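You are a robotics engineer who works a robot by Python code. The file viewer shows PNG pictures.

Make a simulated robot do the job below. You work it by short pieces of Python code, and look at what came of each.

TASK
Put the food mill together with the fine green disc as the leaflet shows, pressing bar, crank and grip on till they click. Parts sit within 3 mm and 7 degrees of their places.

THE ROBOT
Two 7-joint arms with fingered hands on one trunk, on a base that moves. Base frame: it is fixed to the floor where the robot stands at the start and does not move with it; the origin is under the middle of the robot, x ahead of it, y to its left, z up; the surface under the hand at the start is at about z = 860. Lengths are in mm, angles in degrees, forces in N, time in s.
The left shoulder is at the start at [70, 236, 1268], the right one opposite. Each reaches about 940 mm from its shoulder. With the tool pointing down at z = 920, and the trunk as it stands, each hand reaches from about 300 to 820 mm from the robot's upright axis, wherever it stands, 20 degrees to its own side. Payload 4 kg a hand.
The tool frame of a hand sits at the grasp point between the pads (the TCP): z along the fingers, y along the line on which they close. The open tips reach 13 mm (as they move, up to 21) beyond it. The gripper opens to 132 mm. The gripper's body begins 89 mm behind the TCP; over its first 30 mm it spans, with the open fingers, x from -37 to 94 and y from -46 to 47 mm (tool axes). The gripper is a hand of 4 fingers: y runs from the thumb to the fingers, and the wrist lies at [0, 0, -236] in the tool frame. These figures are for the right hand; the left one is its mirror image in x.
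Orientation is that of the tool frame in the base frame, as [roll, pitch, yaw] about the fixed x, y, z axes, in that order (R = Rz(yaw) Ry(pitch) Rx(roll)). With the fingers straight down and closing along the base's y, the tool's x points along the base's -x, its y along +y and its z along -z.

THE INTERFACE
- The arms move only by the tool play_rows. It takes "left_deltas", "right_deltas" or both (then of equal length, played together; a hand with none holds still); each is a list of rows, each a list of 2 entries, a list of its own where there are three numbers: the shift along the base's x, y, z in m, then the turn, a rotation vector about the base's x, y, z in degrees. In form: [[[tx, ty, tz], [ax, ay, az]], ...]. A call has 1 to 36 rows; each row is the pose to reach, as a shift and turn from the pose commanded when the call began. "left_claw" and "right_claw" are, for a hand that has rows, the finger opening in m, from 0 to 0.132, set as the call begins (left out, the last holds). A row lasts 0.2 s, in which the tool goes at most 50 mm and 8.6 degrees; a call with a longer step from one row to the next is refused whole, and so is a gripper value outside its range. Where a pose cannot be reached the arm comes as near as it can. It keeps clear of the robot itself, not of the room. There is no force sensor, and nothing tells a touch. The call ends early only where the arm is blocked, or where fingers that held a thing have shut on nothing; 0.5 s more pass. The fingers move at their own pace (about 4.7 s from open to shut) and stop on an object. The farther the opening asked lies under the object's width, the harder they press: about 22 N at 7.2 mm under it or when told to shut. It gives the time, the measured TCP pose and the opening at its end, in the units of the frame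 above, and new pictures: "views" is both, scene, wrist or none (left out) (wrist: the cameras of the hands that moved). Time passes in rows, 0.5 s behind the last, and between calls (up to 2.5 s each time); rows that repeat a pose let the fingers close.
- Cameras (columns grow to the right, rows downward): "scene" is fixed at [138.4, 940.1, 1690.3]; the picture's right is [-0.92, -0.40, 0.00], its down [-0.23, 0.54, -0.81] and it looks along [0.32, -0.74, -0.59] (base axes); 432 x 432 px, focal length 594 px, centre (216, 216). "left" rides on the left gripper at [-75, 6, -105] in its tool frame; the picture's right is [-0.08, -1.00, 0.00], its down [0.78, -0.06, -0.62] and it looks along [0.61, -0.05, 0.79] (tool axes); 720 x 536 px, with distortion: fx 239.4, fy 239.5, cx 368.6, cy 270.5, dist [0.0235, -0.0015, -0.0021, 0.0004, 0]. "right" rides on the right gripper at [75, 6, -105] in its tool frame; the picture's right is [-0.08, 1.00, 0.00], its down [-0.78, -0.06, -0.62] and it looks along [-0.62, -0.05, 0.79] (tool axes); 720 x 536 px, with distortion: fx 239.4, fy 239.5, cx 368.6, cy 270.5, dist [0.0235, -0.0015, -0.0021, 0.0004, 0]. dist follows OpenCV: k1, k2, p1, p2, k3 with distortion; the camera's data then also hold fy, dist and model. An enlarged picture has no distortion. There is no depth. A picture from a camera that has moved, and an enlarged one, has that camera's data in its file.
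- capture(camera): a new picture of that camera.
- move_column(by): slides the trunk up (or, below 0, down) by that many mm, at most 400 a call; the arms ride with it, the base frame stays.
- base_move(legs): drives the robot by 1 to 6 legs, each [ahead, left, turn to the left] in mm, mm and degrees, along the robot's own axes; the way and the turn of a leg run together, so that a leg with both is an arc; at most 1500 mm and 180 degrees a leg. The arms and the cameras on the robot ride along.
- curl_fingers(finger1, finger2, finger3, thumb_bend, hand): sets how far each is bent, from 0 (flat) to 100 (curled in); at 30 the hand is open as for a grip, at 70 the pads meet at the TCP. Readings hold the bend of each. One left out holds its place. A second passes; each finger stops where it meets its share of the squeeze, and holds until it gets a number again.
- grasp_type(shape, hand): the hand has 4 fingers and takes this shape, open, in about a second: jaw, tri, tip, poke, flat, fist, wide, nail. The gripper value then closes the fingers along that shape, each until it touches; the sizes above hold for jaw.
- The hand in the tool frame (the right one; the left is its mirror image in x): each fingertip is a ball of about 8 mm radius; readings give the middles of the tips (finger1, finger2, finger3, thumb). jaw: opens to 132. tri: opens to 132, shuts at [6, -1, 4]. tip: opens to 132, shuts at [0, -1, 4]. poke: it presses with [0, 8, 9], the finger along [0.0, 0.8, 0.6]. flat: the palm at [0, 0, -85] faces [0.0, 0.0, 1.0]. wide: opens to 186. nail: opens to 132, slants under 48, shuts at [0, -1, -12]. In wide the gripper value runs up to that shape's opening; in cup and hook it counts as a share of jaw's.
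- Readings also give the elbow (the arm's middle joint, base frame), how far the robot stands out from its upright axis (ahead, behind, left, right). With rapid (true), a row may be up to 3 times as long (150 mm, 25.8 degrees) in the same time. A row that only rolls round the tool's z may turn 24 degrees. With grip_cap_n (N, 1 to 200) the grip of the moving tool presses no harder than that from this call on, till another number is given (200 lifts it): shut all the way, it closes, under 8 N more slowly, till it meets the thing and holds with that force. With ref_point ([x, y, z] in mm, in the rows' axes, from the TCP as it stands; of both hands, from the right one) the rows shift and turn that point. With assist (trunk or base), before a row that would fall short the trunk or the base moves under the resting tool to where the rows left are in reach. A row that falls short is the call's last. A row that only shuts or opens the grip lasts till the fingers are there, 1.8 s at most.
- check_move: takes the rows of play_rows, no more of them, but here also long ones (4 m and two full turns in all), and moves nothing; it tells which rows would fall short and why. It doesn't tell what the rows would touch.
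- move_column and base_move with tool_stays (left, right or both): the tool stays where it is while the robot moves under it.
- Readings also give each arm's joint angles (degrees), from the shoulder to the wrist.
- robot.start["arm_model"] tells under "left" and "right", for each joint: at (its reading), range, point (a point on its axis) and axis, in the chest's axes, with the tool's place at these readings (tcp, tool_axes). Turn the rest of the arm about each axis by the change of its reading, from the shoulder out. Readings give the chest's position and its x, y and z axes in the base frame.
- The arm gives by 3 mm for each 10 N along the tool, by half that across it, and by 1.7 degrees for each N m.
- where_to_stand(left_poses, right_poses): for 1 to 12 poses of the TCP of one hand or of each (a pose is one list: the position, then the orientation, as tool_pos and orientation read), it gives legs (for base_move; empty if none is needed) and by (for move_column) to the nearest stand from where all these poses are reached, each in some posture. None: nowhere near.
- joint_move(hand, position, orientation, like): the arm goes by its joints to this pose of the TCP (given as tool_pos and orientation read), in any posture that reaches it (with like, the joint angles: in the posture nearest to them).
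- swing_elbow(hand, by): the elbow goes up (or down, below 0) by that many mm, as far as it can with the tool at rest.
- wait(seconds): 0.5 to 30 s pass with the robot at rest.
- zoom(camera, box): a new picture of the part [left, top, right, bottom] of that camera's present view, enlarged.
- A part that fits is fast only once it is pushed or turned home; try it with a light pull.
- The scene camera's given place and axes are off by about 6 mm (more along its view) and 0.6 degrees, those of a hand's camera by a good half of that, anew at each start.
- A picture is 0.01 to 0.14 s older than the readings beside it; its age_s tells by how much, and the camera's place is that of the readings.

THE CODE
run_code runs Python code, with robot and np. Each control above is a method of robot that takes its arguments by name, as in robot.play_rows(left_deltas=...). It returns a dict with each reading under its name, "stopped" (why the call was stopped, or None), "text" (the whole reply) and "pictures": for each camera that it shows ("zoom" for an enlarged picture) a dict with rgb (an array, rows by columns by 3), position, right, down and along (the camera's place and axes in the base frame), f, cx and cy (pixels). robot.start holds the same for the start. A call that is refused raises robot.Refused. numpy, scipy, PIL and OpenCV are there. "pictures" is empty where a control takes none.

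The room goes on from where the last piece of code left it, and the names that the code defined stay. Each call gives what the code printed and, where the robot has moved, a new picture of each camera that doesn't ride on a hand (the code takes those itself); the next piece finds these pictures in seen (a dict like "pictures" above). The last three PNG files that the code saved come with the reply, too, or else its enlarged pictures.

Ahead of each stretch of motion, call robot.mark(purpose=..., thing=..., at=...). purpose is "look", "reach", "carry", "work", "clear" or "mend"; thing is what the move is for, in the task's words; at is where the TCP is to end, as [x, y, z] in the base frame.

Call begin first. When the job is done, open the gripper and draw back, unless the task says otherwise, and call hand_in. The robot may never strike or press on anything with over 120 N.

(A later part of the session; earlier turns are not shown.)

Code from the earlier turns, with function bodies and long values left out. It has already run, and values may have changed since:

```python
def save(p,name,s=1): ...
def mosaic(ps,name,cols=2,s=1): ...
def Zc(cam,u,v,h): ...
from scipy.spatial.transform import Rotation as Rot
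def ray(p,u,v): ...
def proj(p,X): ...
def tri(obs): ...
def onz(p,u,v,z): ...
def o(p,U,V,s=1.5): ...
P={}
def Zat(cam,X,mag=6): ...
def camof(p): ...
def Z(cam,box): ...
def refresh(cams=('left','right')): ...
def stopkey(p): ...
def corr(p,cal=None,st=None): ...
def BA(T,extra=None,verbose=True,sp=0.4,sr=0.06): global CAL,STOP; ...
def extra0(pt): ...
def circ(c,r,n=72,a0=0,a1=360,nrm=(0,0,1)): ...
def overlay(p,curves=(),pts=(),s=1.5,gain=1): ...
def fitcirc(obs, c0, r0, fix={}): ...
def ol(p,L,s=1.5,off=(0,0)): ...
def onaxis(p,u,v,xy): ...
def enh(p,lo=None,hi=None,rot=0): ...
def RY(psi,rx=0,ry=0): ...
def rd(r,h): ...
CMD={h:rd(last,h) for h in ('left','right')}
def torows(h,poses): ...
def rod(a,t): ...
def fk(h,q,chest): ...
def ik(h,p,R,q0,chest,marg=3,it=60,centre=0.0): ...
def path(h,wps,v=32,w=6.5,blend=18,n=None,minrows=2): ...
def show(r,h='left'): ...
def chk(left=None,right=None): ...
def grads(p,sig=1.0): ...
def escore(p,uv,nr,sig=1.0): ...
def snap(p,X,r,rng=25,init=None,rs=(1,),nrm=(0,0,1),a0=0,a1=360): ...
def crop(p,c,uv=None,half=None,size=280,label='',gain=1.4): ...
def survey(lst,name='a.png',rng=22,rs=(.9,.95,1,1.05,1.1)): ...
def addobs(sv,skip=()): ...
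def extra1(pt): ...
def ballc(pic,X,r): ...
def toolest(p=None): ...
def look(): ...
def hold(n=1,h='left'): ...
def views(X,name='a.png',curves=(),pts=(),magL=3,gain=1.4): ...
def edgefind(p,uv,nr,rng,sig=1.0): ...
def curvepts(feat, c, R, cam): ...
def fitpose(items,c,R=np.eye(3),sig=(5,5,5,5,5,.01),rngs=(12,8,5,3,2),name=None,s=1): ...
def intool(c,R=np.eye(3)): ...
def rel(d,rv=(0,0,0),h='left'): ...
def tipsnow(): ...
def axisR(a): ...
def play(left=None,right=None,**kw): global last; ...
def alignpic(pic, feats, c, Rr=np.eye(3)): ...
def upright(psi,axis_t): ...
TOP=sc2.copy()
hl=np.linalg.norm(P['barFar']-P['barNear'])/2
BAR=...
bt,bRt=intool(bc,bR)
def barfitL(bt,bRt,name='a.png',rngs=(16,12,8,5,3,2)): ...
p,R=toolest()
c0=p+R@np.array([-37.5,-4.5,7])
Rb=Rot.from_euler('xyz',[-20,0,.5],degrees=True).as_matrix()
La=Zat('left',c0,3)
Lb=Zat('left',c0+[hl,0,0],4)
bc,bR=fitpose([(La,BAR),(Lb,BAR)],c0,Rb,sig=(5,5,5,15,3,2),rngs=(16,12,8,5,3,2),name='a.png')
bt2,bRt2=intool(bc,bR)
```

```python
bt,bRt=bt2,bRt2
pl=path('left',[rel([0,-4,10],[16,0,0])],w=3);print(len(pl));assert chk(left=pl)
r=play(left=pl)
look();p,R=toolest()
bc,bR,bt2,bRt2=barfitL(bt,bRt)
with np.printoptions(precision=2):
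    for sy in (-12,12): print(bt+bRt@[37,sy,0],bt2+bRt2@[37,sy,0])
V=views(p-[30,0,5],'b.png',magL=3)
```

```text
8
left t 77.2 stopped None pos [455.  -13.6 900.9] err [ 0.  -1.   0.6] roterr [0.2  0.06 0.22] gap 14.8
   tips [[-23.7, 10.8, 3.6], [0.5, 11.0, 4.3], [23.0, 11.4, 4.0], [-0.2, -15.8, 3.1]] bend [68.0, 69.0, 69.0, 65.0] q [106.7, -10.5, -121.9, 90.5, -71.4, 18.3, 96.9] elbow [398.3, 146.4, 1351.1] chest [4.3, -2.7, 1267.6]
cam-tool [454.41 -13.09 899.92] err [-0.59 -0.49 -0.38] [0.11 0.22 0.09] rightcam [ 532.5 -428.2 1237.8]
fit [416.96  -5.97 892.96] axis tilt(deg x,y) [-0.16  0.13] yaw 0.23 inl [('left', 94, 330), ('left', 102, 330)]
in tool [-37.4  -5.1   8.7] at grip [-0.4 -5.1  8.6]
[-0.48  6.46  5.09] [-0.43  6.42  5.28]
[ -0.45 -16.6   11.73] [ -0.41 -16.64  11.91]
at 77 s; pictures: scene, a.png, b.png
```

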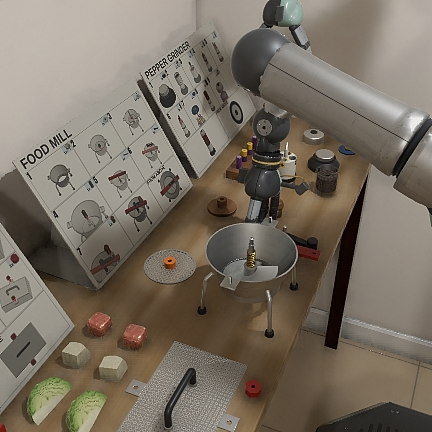

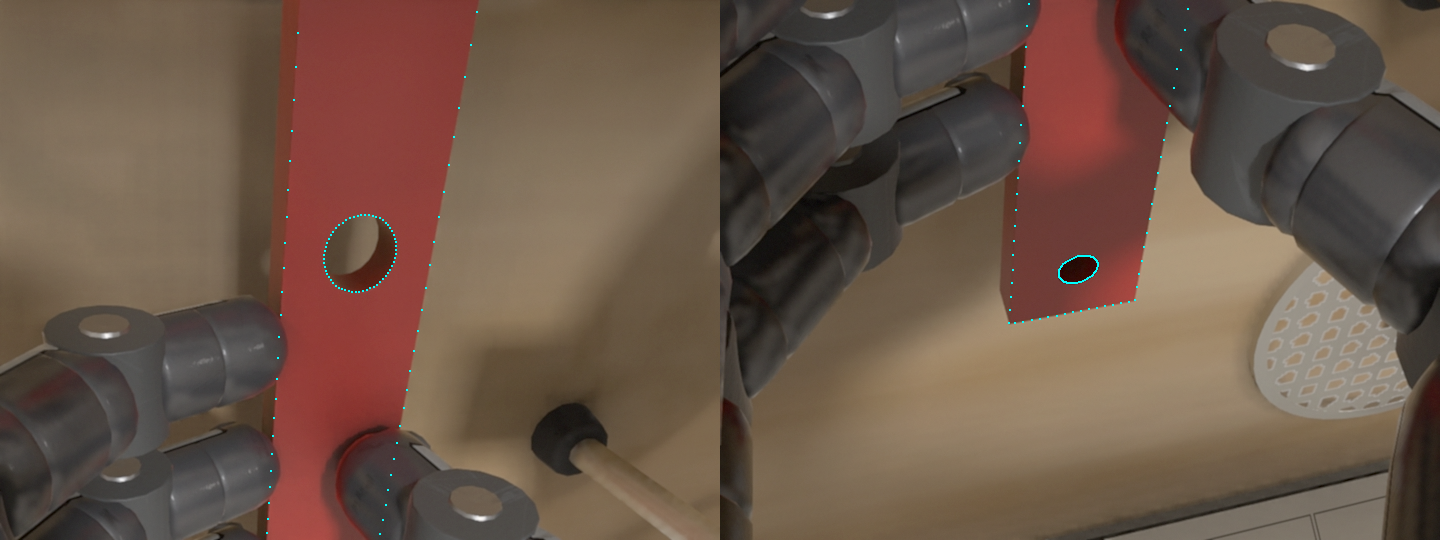

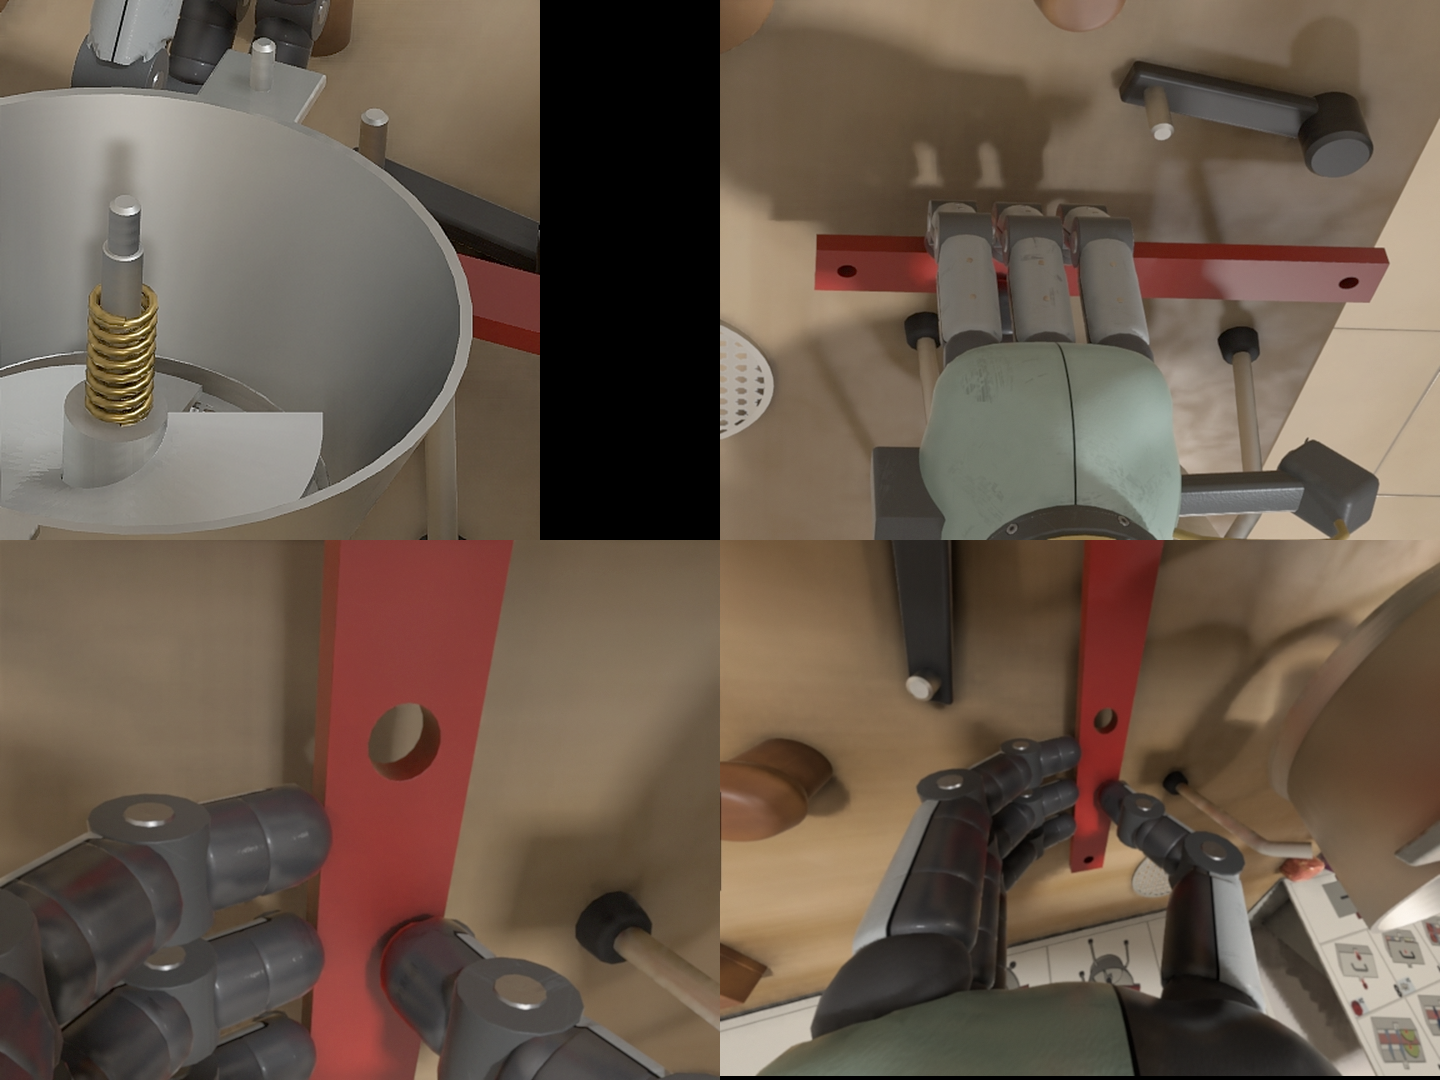

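```python
bt=(bt+bt2)/2;bRt=bRt2
d=P['pinR']-P['pinL'];yawB=np.degrees(np.arctan2(d[1],d[0]));C=(P['pinL']+P['pinR'])/2;print(yawB,C)
def RZ(a): return Rot.from_euler('z',a,degrees=True).as_matrix()
def forpart(c,Rp,t,Rt):
    Rh=Rp@Rt.T;return np.array(c,float)-Rh@t,Rh
pl=path('left',[forpart([417,-12,1000],RZ(0),bt,bRt),forpart([416,0,1040],RZ(-8),bt,bRt),forpart([C[0],C[1],1040],RZ(yawB),bt,bRt),forpart([C[0],C[1],1030],RZ(yawB),bt,bRt)],v=17,w=6,blend=9)
print(len(pl));print(np.array([p+R@bt for p,R in pl]));assert chk(left=pl)
r=play(left=pl)
look();p,R=toolest()
bc,bR,bt2,bRt2=barfitL(bt,bRt)
V=views(bc-[0,0,15],'b.png',magL=3)
```

```text
-91.56699970629712 [406.7 144.1 998.9]
26
[[ 417.5   -5.7  897.5]
 [ 417.5   -6.5  910. ]
 [ 417.4   -7.5  926.4]
 [ 417.3   -8.5  942.8]
 [ 417.2   -9.5  959.2]
 [ 417.1  -10.5  975.7]
 [ 417.   -11.2  992.1]
 [ 416.7   -9.2 1008.4]
 [ 416.3   -4.5 1024.4]
 [ 415.5    1.9 1036.8]
 [ 413.6   12.4 1039.9]
 [ 411.7   24.  1040. ]
 [ 410.1   35.5 1040. ]
 [ 408.9   46.8 1040. ]
 [ 407.9   57.7 1040. ]
 [ 407.1   68.4 1040. ]
 [ 406.7   78.8 1040. ]
 [ 406.4   88.9 1040. ]
 [ 406.2   98.5 1040. ]
 [ 406.2  107.9 1040. ]
 [ 406.3  116.8 1040. ]
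 [ 406.4  125.3 1040. ]
 [ 406.5  133.5 1040. ]
 [ 406.6  140.7 1038.7]
 [ 406.7  143.6 1032.9]
 [ 406.7  144.1 1030. ]]
left t 82.8 stopped None pos [ 398.6  107.  1036.9] err [0.19 0.15 0.18] roterr [-0.32 -0.15 -0.08] gap 13.4
   tips [[-22.5, 11.8, 5.5], [-0.1, 11.6, 5.0], [22.9, 10.5, 4.8], [0.2, -16.5, 2.1]] bend [68.0, 68.0, 68.0, 65.0] q [137.0, 22.7, -122.1, 141.7, -56.1, 3.4, 20.7] elbow [309.2, 344.6, 1499.9] chest [4.7, -0.8, 1267.6]
cam-tool [ 398.11  107.18 1035.26] err [-0.3   0.32 -1.45] [-0.25 -0.05  0.02] rightcam [ 532.7 -428.  1237.8]
fit [ 405.82  144.66 1028.47] axis tilt(deg x,y) [-1.51  0.34] yaw -91.3 inl [('left', 94, 330), ('left', 99, 330)]
in tool [-37.7  -4.6   8.3] at grip [-0.7 -4.8  8.2]
at 83 s; pictures: scene, a.png, b.png
```

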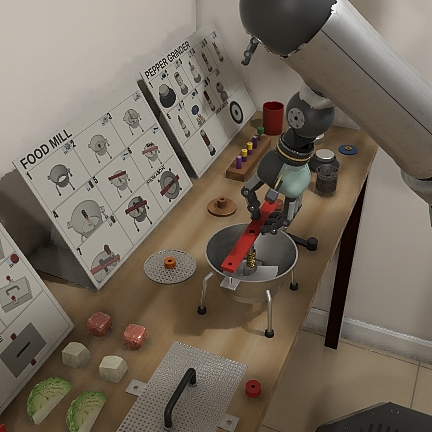

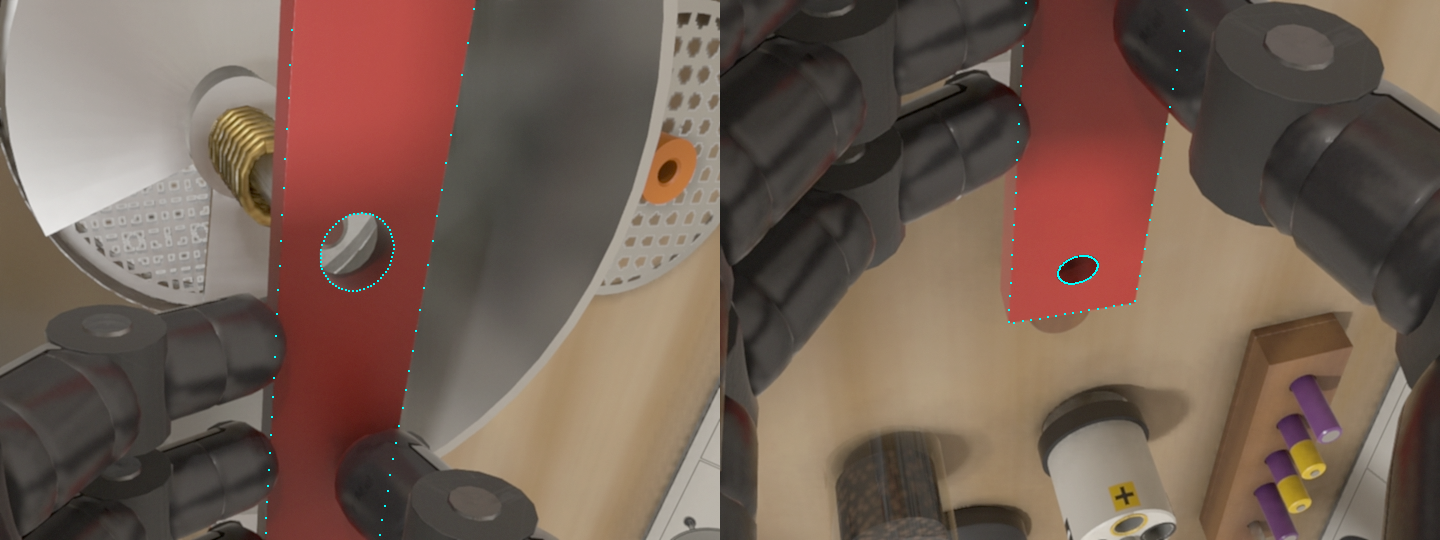

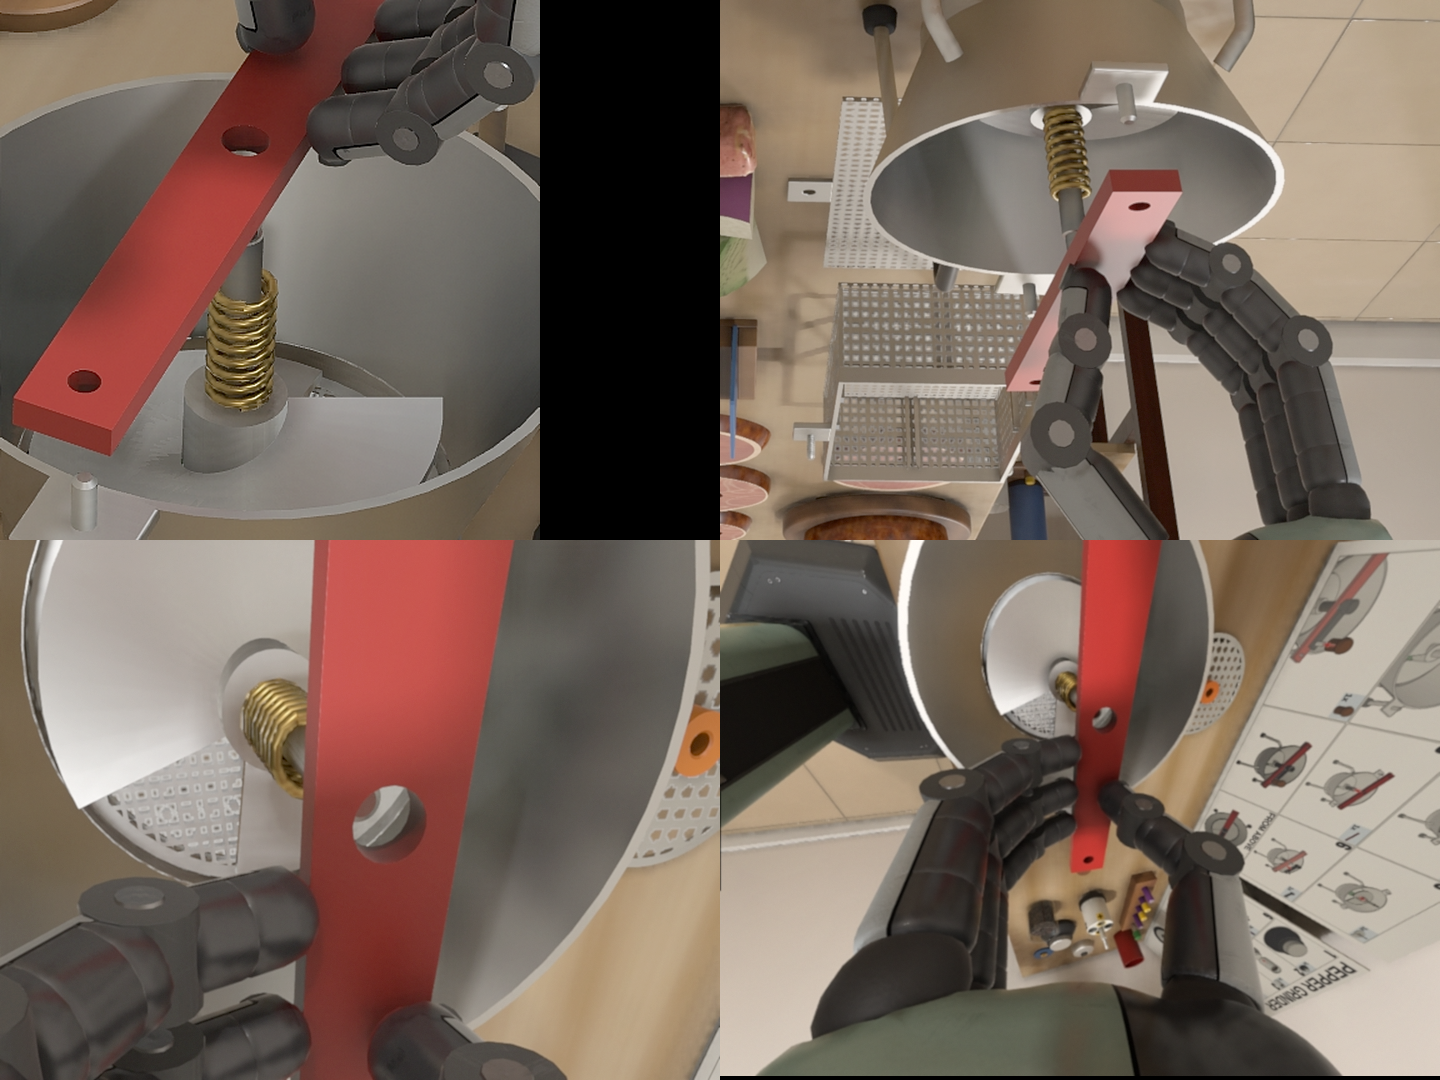

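```python
def barfitW(bc,bR,name='a.png',rngs=(8,5,3,2)):
    e=hl+12
    BS=BAR+[('line',(-e,-11,-8),(-e,11,-8),15),('line',(-e,-12,-8),(0,-12,-8),30)]
    BRr=BAR+[('line',(e,-11,-8),(e,11,-8),15),('line',(e,12,-1),(e,12,-7),8),('line',(e,-12,-1),(e,-12,-7),8)]
    S1=Zat('scene',bc-bR[:,0]*55,6);S2=Zat('scene',bc+bR[:,0]*70,6);R1=Zat('right',bc,6)
    c,Rr=fitpose([(S1,BS),(S2,BS),(R1,BRr)],bc,bR,sig=(5,5,5,3,3,2),rngs=rngs,name=name)
    with np.printoptions(precision=2):
        for n,s,X in (('pinR',1,P['pinR']),('shaft',0,TOP),('pinL',-1,P['pinL'])): h=c+Rr@[s*hl,0,-8];print(n,'hole bottom',h,'off',(h-X)[:2])
    return c,Rr
wc,wR=barfitW(bc+[.5,-.3,1],bR)
```

```text
fit [ 407.27  144.48 1029.02] axis tilt(deg x,y) [-2.15  0.72] yaw -91.48 inl [('scene', 243, 375), ('scene', 178, 375), ('right', 239, 361)]
pinR hole bottom [ 405.08   48.01 1022.15] off [1.04 0.28]
shaft hole bottom [ 407.57  144.38 1021.03] off [0.87 0.06]
pinL hole bottom [ 410.06  240.76 1019.91] off [0.75 0.28]
at 83 s; pictures: a.png
```

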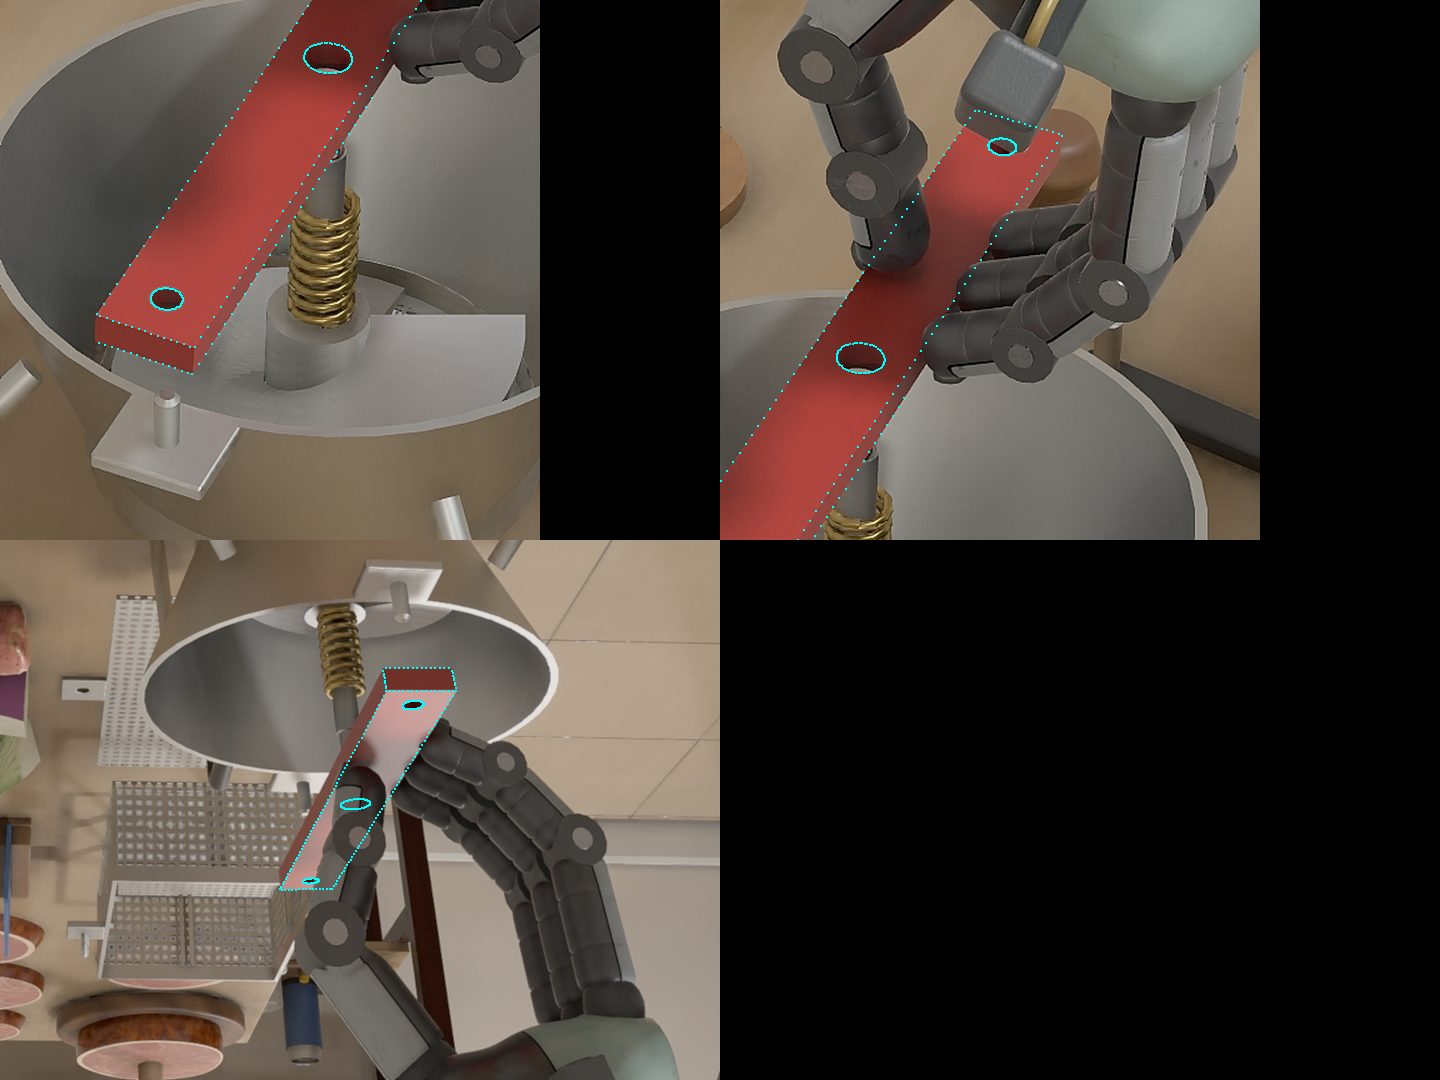

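```python
def movepart(c0,R0_,c1,R1):
    D=R1@R0_.T;p,R=CMD['left'];return np.array(c1,float)+D@(p-c0),D@R
g=movepart(wc,wR,[C[0],C[1],1010.5],RZ(yawB))
r=play(left=path('left',[(g[0]+[0,0,14],g[1]),g],v=6,w=2,blend=1.5))
look()
wc,wR=barfitW(np.array([C[0],C[1],1010.5]),RZ(yawB),rngs=(12,8,5,3,2))
```

```text
left t 84.3 stopped None pos [ 397.9  105.7 1019.7] err [-0.14 -0.69  1.65] roterr [-0.18 -0.12  0.23] gap 13.4
   tips [[-22.5, 11.8, 5.5], [-0.1, 11.6, 5.0], [22.9, 10.5, 4.8], [0.2, -16.5, 2.1]] bend [68.0, 68.0, 68.0, 65.0] q [134.0, 21.3, -123.2, 139.8, -56.0, 3.1, 19.7] elbow [324.3, 334.7, 1482.6] chest [4.8, -0.9, 1267.6]
cam-tool [ 398.54  106.55 1019.02] err [0.51 0.16 0.97] [-0.14 -0.09  0.15] rightcam [ 532.6 -428.  1237.8]
fit [ 406.45  143.86 1011.5 ] axis tilt(deg x,y) [-0.06 -0.12] yaw -91.4 inl [('scene', 234, 375), ('scene', 197, 375), ('right', 208, 361)]
pinR hole bottom [ 404.1    47.49 1003.3 ] off [ 0.06 -0.24]
shaft hole bottom [ 406.45  143.87 1003.5 ] off [-0.24 -0.45]
pinL hole bottom [ 408.81  240.25 1003.71] off [-0.5  -0.22]
at 84 s; pictures: scene, a.png
```

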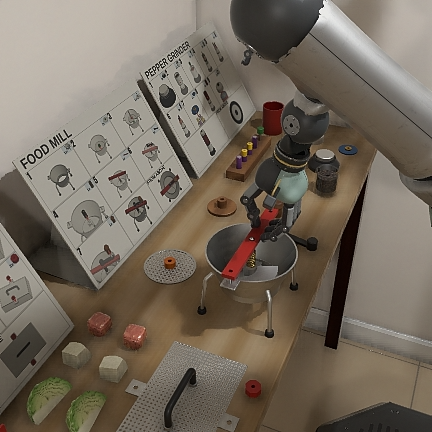

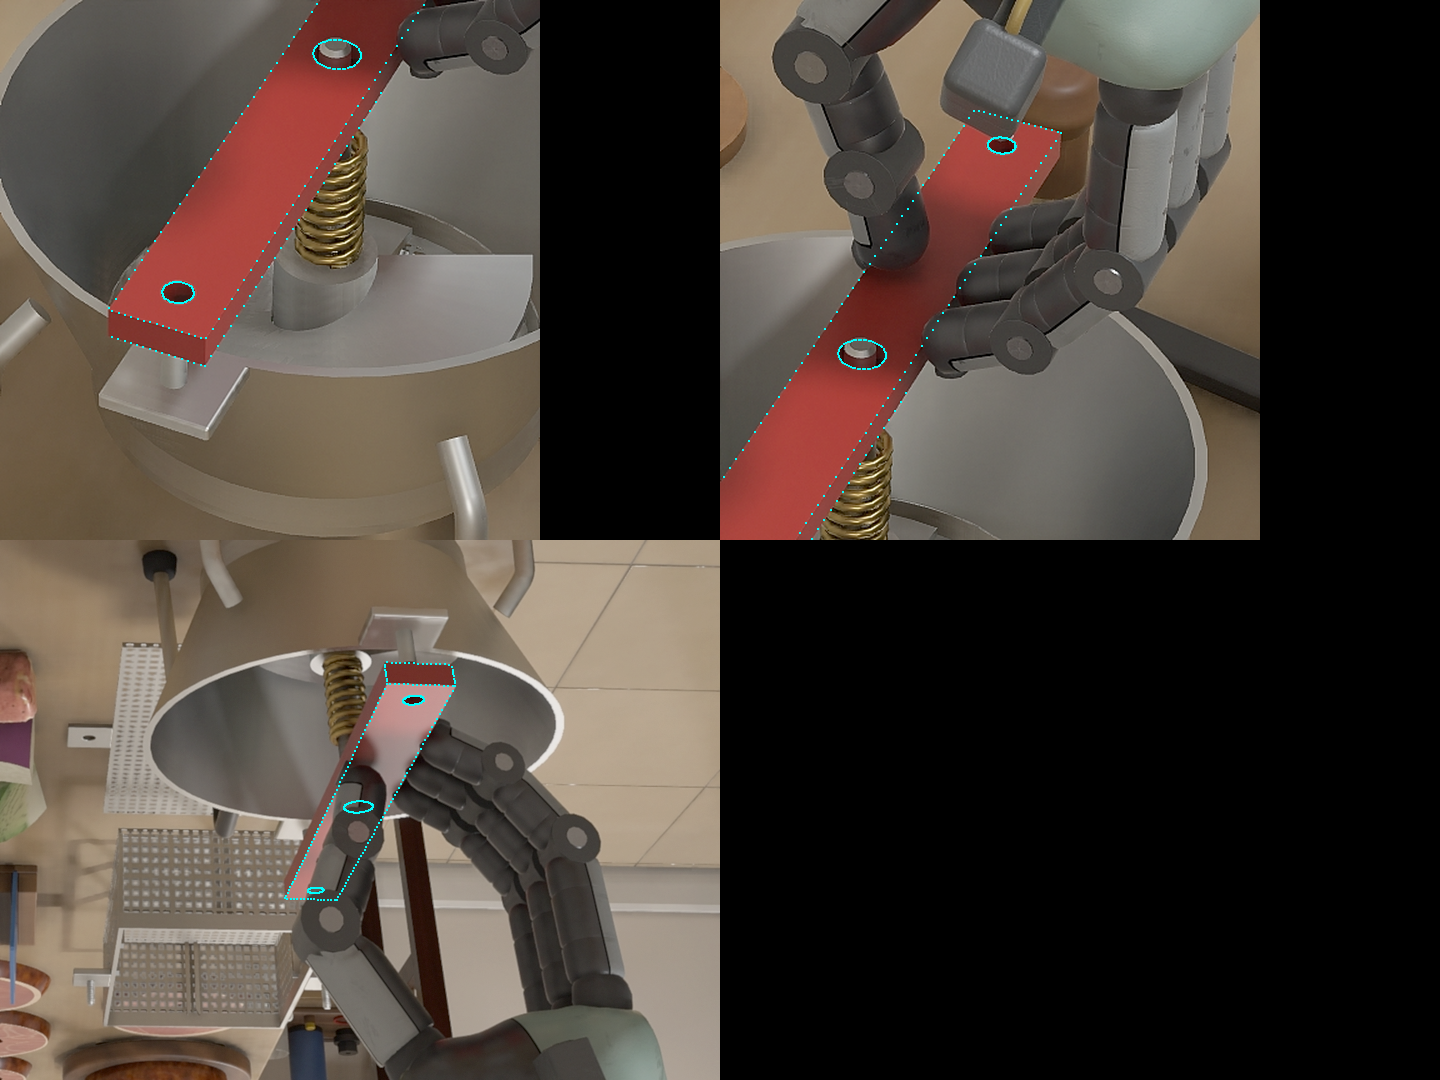

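```python
g=movepart(wc,wR,[C[0],C[1]+.1,997],RZ(yawB))
r=play(left=path('left',[g],v=4))
look()
wc,wR=barfitW(np.array([C[0],C[1],997.5]),RZ(yawB),rngs=(12,8,5,3,2))
```

```text
left t 85.7 stopped None pos [ 396.4  107.  1003.2] err [-1.76  0.22 -0.43] roterr [ 0.04 -0.09 -0.1 ] gap 13.4
   tips [[-22.5, 11.8, 5.5], [-0.2, 11.4, 3.2], [23.3, 11.0, 3.4], [-0.3, -17.1, 2.5]] bend [69.0, 69.0, 69.0, 65.0] q [131.9, 20.6, -124.2, 139.8, -55.7, 0.3, 19.4] elbow [331.2, 336.5, 1477.7] chest [4.8, -0.9, 1267.6]
cam-tool [ 398.24  106.46 1004.13] err [ 0.08 -0.32  0.5 ] [-0.04 -0.12 -0.18] rightcam [ 532.5 -428.  1237.8]
fit [406.22 144.09 997.02] axis tilt(deg x,y) [ 1.68 -0.14] yaw -91.66 inl [('scene', 199, 375), ('scene', 156, 375), ('right', 187, 361)]
pinR hole bottom [403.18  47.74 988.86] off [-0.86  0.01]
shaft hole bottom [405.98 144.11 989.02] off [-0.72 -0.22]
pinL hole bottom [408.78 240.48 989.18] off [-0.53  0.  ]
at 86 s; pictures: scene, a.png
```

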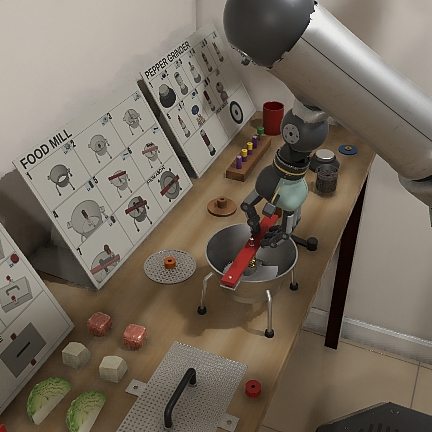

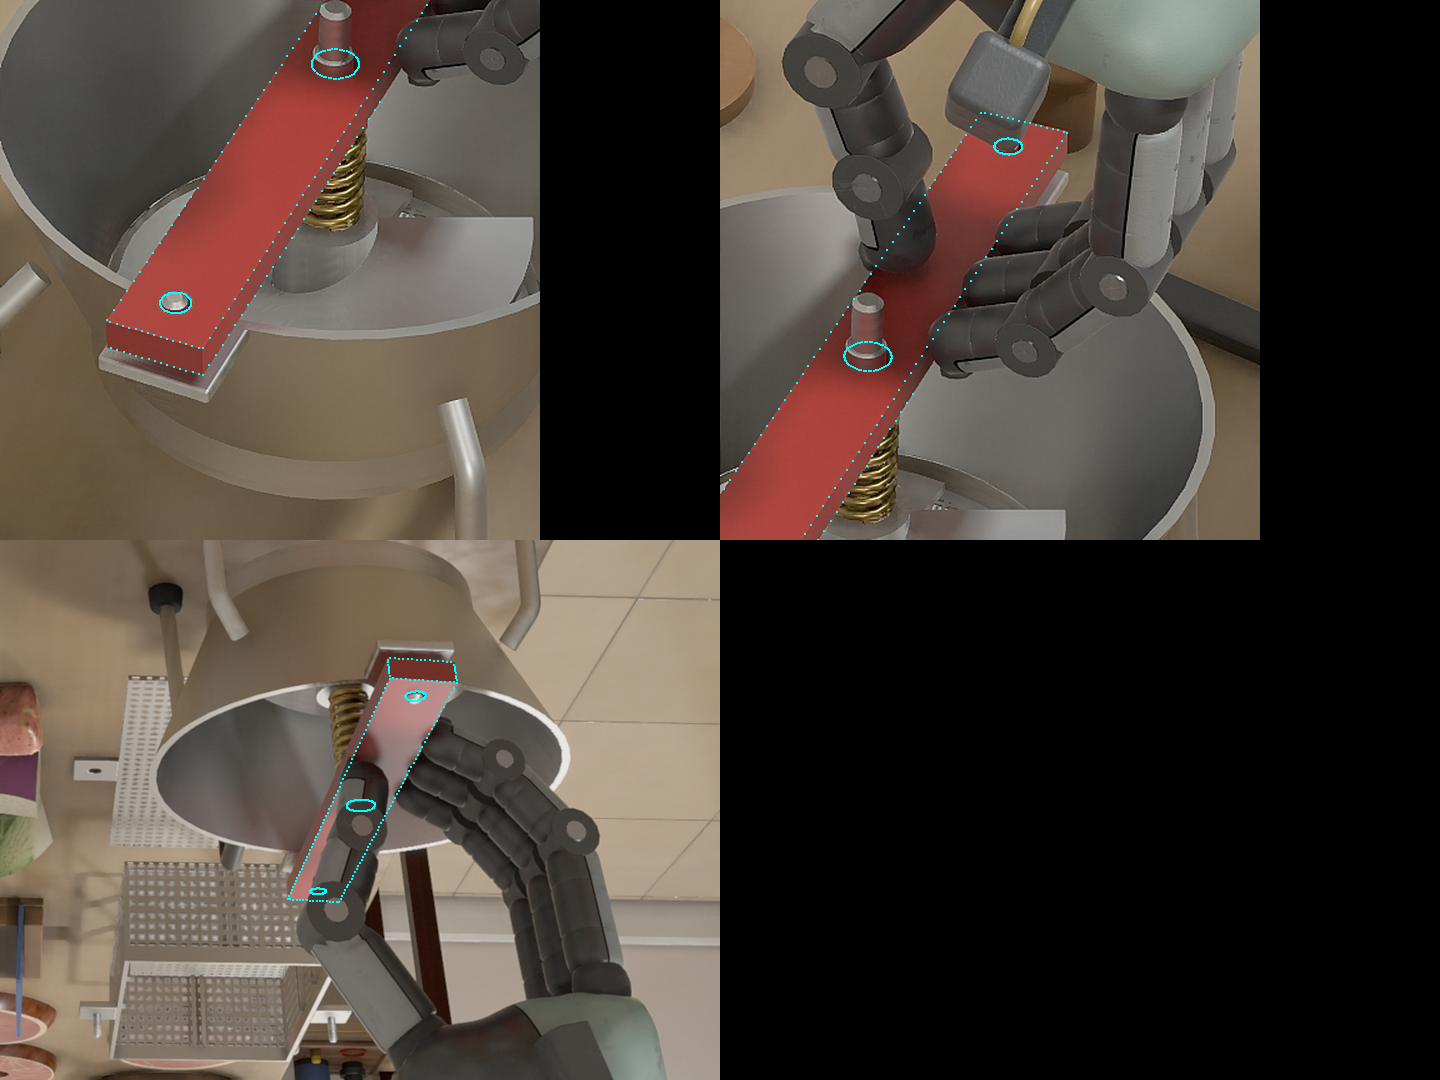

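```python
robot.mark(purpose='work',thing='bar',at=[398.5,106.8,998])
r=play(left=path('left',[rel([.5,0,-5.5])],v=2.5))
look()
wc,wR=barfitW(np.array([C[0],C[1],994]),RZ(yawB),rngs=(12,8,5,3,2))
```

```text
left t 87.0 stopped None pos [398.3 106.  999.6] err [-0.36 -0.78  1.47] roterr [ 0.04 -0.19 -0.  ] gap 13.4
   tips [[-22.5, 11.8, 5.5], [-0.2, 11.4, 3.2], [23.3, 11.0, 3.4], [0.3, -15.9, 2.9]] bend [69.0, 69.0, 69.0, 65.0] q [131.1, 20.4, -124.6, 139.5, -55.6, -0.6, 19.2] elbow [333.5, 332.9, 1473.6] chest [3.7, -1.1, 1267.2]
cam-tool [ 398.43  106.49 1000.09] err [-0.24 -0.29  1.96] [ 0.01 -0.19 -0.12] rightcam [ 532.1 -428.1 1237.9]
fit [406.71 144.03 992.73] axis tilt(deg x,y) [-0.18  0.01] yaw -91.71 inl [('scene', 198, 375), ('scene', 147, 375), ('right', 189, 361)]
pinR hole bottom [403.86  47.66 984.74] off [-0.18 -0.07]
shaft hole bottom [406.74 144.03 984.73] off [ 0.04 -0.3 ]
pinL hole bottom [409.62 240.4  984.72] off [ 0.31 -0.08]
at 87 s; pictures: scene, a.png
```

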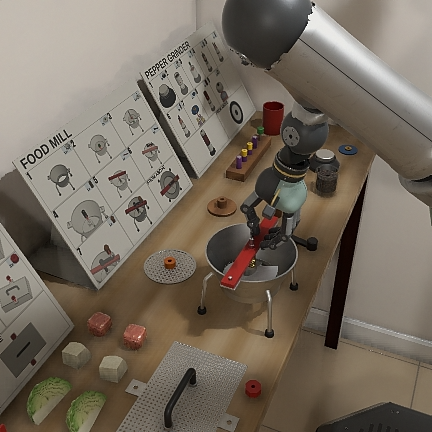

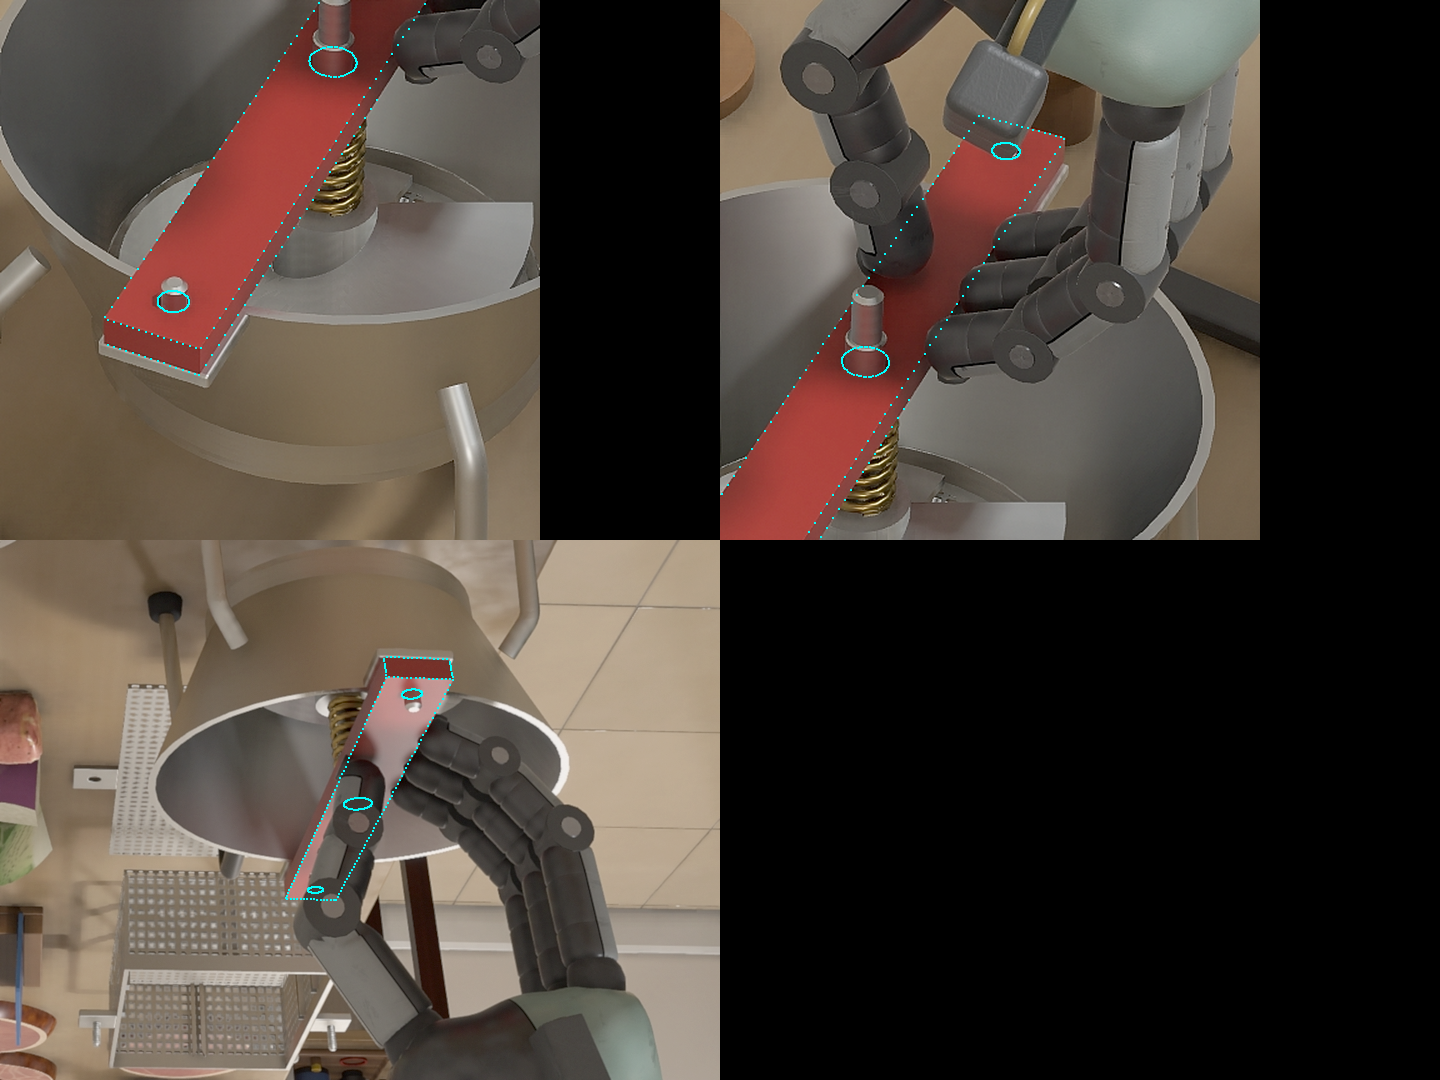

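```python
zN=CMD['left'][0][2]+1.2
r=play(left=path('left',[rel([0,0,-8])],v=2.5))
look()
wc,wR=barfitW(wc,wR,rngs=(12,8,5,3,2))
```

```text
left t 88.4 stopped None pos [397.7 105.4 998.6] err [-0.96 -1.38  8.47] roterr [-0.18 -0.79  0.09] gap 15.0
   tips [[-23.0, 9.9, 4.7], [-0.1, 10.1, 3.6], [23.4, 10.6, 3.5], [-0.4, -16.7, 1.6]] bend [69.0, 69.0, 69.0, 64.0] q [131.2, 19.8, -125.4, 139.6, -54.8, -1.7, 19.6] elbow [330.2, 326.8, 1472.7] chest [2.3, -1.4, 1267.7]
cam-tool [398.59 106.22 997.62] err [-0.08 -0.56  7.49] [-0.16 -0.79 -0.05] rightcam [ 530.8 -426.3 1238.2]
fit [406.61 144.89 993.49] axis tilt(deg x,y) [-0.22 -0.06] yaw -91.44 inl [('scene', 195, 375), ('scene', 125, 375), ('right', 158, 361)]
pinR hole bottom [404.22  48.52 985.38] off [0.18 0.79]
shaft hole bottom [406.64 144.9  985.49] off [-0.06  0.58]
pinL hole bottom [409.06 241.28 985.6 ] off [-0.25  0.8 ]
at 88 s; pictures: scene, a.png
```

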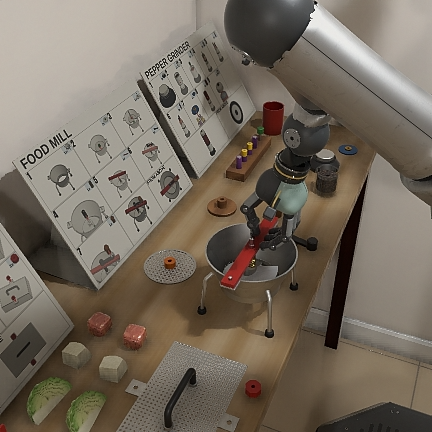

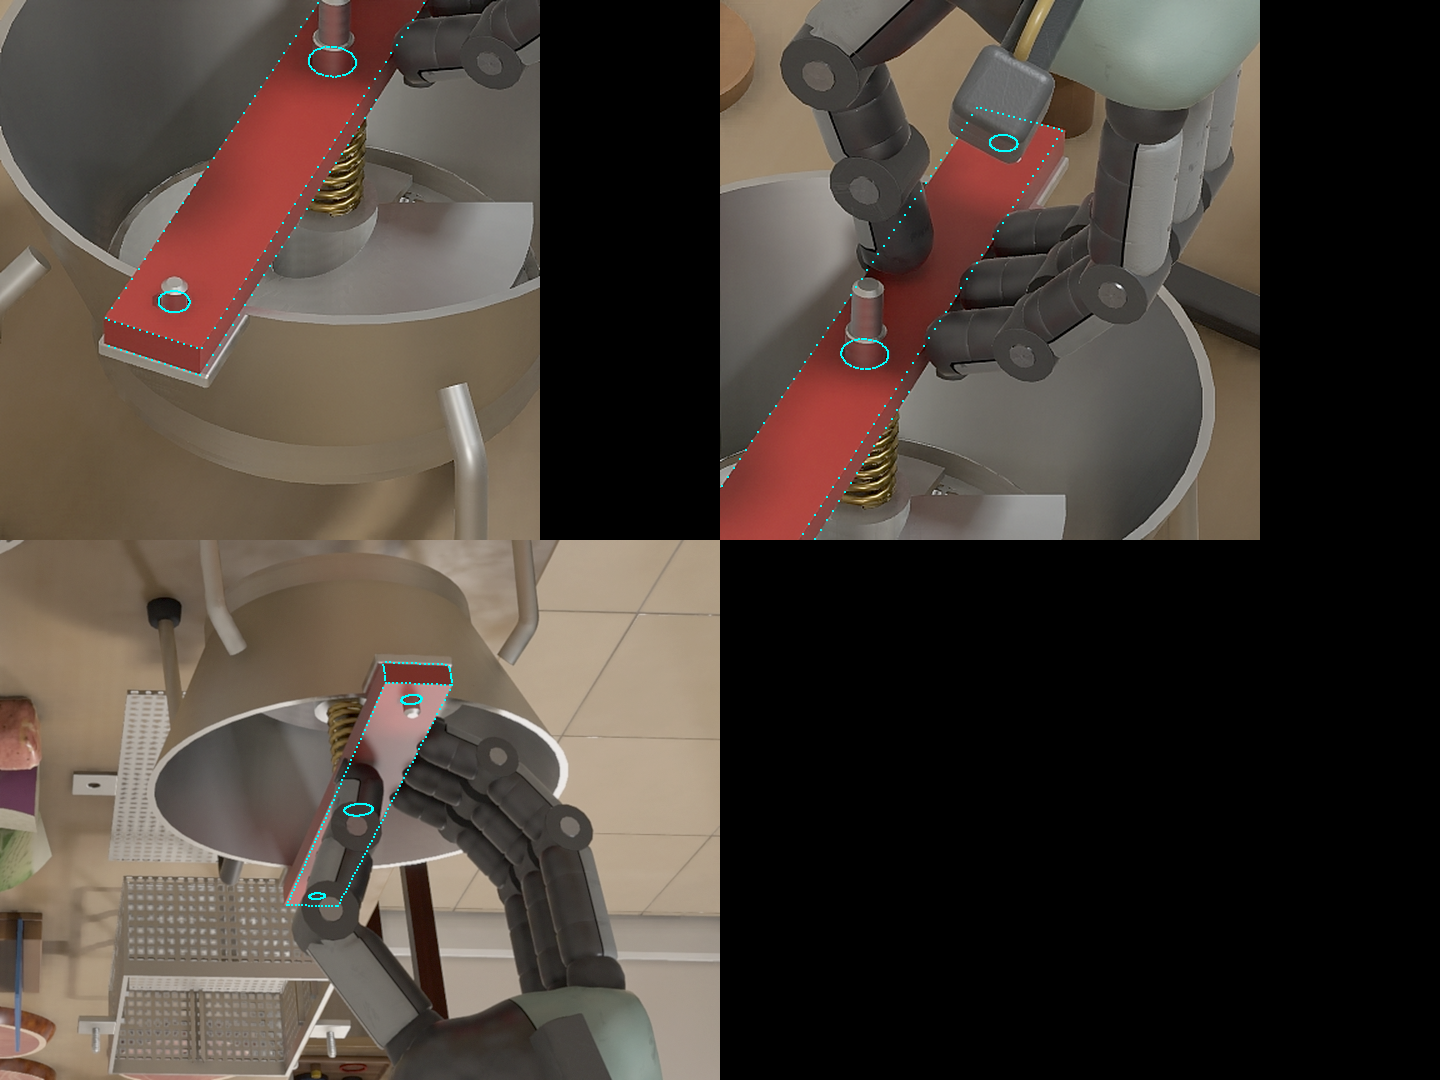

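```python
box=[190,205,330,345]
ref={'w':Z('scene',box),'L':Zat('scene',P['pinL']+[0,-50,0],6),'R':Zat('scene',P['pinR'],6)}
p0,Rr=CMD['left']
r=play(left=path('left',[([p0[0],p0[1],zN+4],Rr)],v=4))
look()
wc2,wR2=barfitW(wc,wR,rngs=(12,8,5,3,2))
now={'w':Z('scene',box),'L':Zat('scene',P['pinL']+[0,-50,0],6),'R':Zat('scene',P['pinR'],6)}
def diffim(a,b):
    g=lambda p:np.clip(np.asarray(p['rgb']).astype(float).mean(2)*1.6,0,255)
    return {'rgb':np.stack([g(a),g(b),g(b)],2)}
mosaic([diffim(ref[k],now[k]) for k in ref],'b.png',2,1.5)
```

```text
left t 90.1 stopped None pos [ 397.2  107.  1004.3] err [-1.46  0.22  0.97] roterr [-0.05  0.11 -0.2 ] gap 10.6
   tips [[-23.5, 8.1, 4.2], [0.6, 7.6, 4.6], [22.6, 8.9, 3.9], [-0.2, -10.5, -0.1]] bend [70.0, 70.0, 70.0, 67.0] q [132.0, 20.6, -124.6, 139.6, -55.1, 0.5, 19.1] elbow [329.8, 334.6, 1478.4] chest [3.8, -1.3, 1268.4]
cam-tool [ 397.05  105.52 1003.71] err [-1.61 -1.26  0.38] [-0.15 -0.   -0.08] rightcam [ 531.  -426.7 1238.5]
fit [406.68 144.2  992.88] axis tilt(deg x,y) [-0.82  0.02] yaw -91.64 inl [('scene', 200, 375), ('scene', 158, 375), ('right', 79, 361)]
pinR hole bottom [404.03  47.82 984.87] off [-0.01  0.09]
shaft hole bottom [406.79 144.2  984.88] off [ 0.09 -0.13]
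pinL hole bottom [409.55 240.57 984.88] off [0.24 0.09]
at 91 s; pictures: scene, a.png, b.png
```

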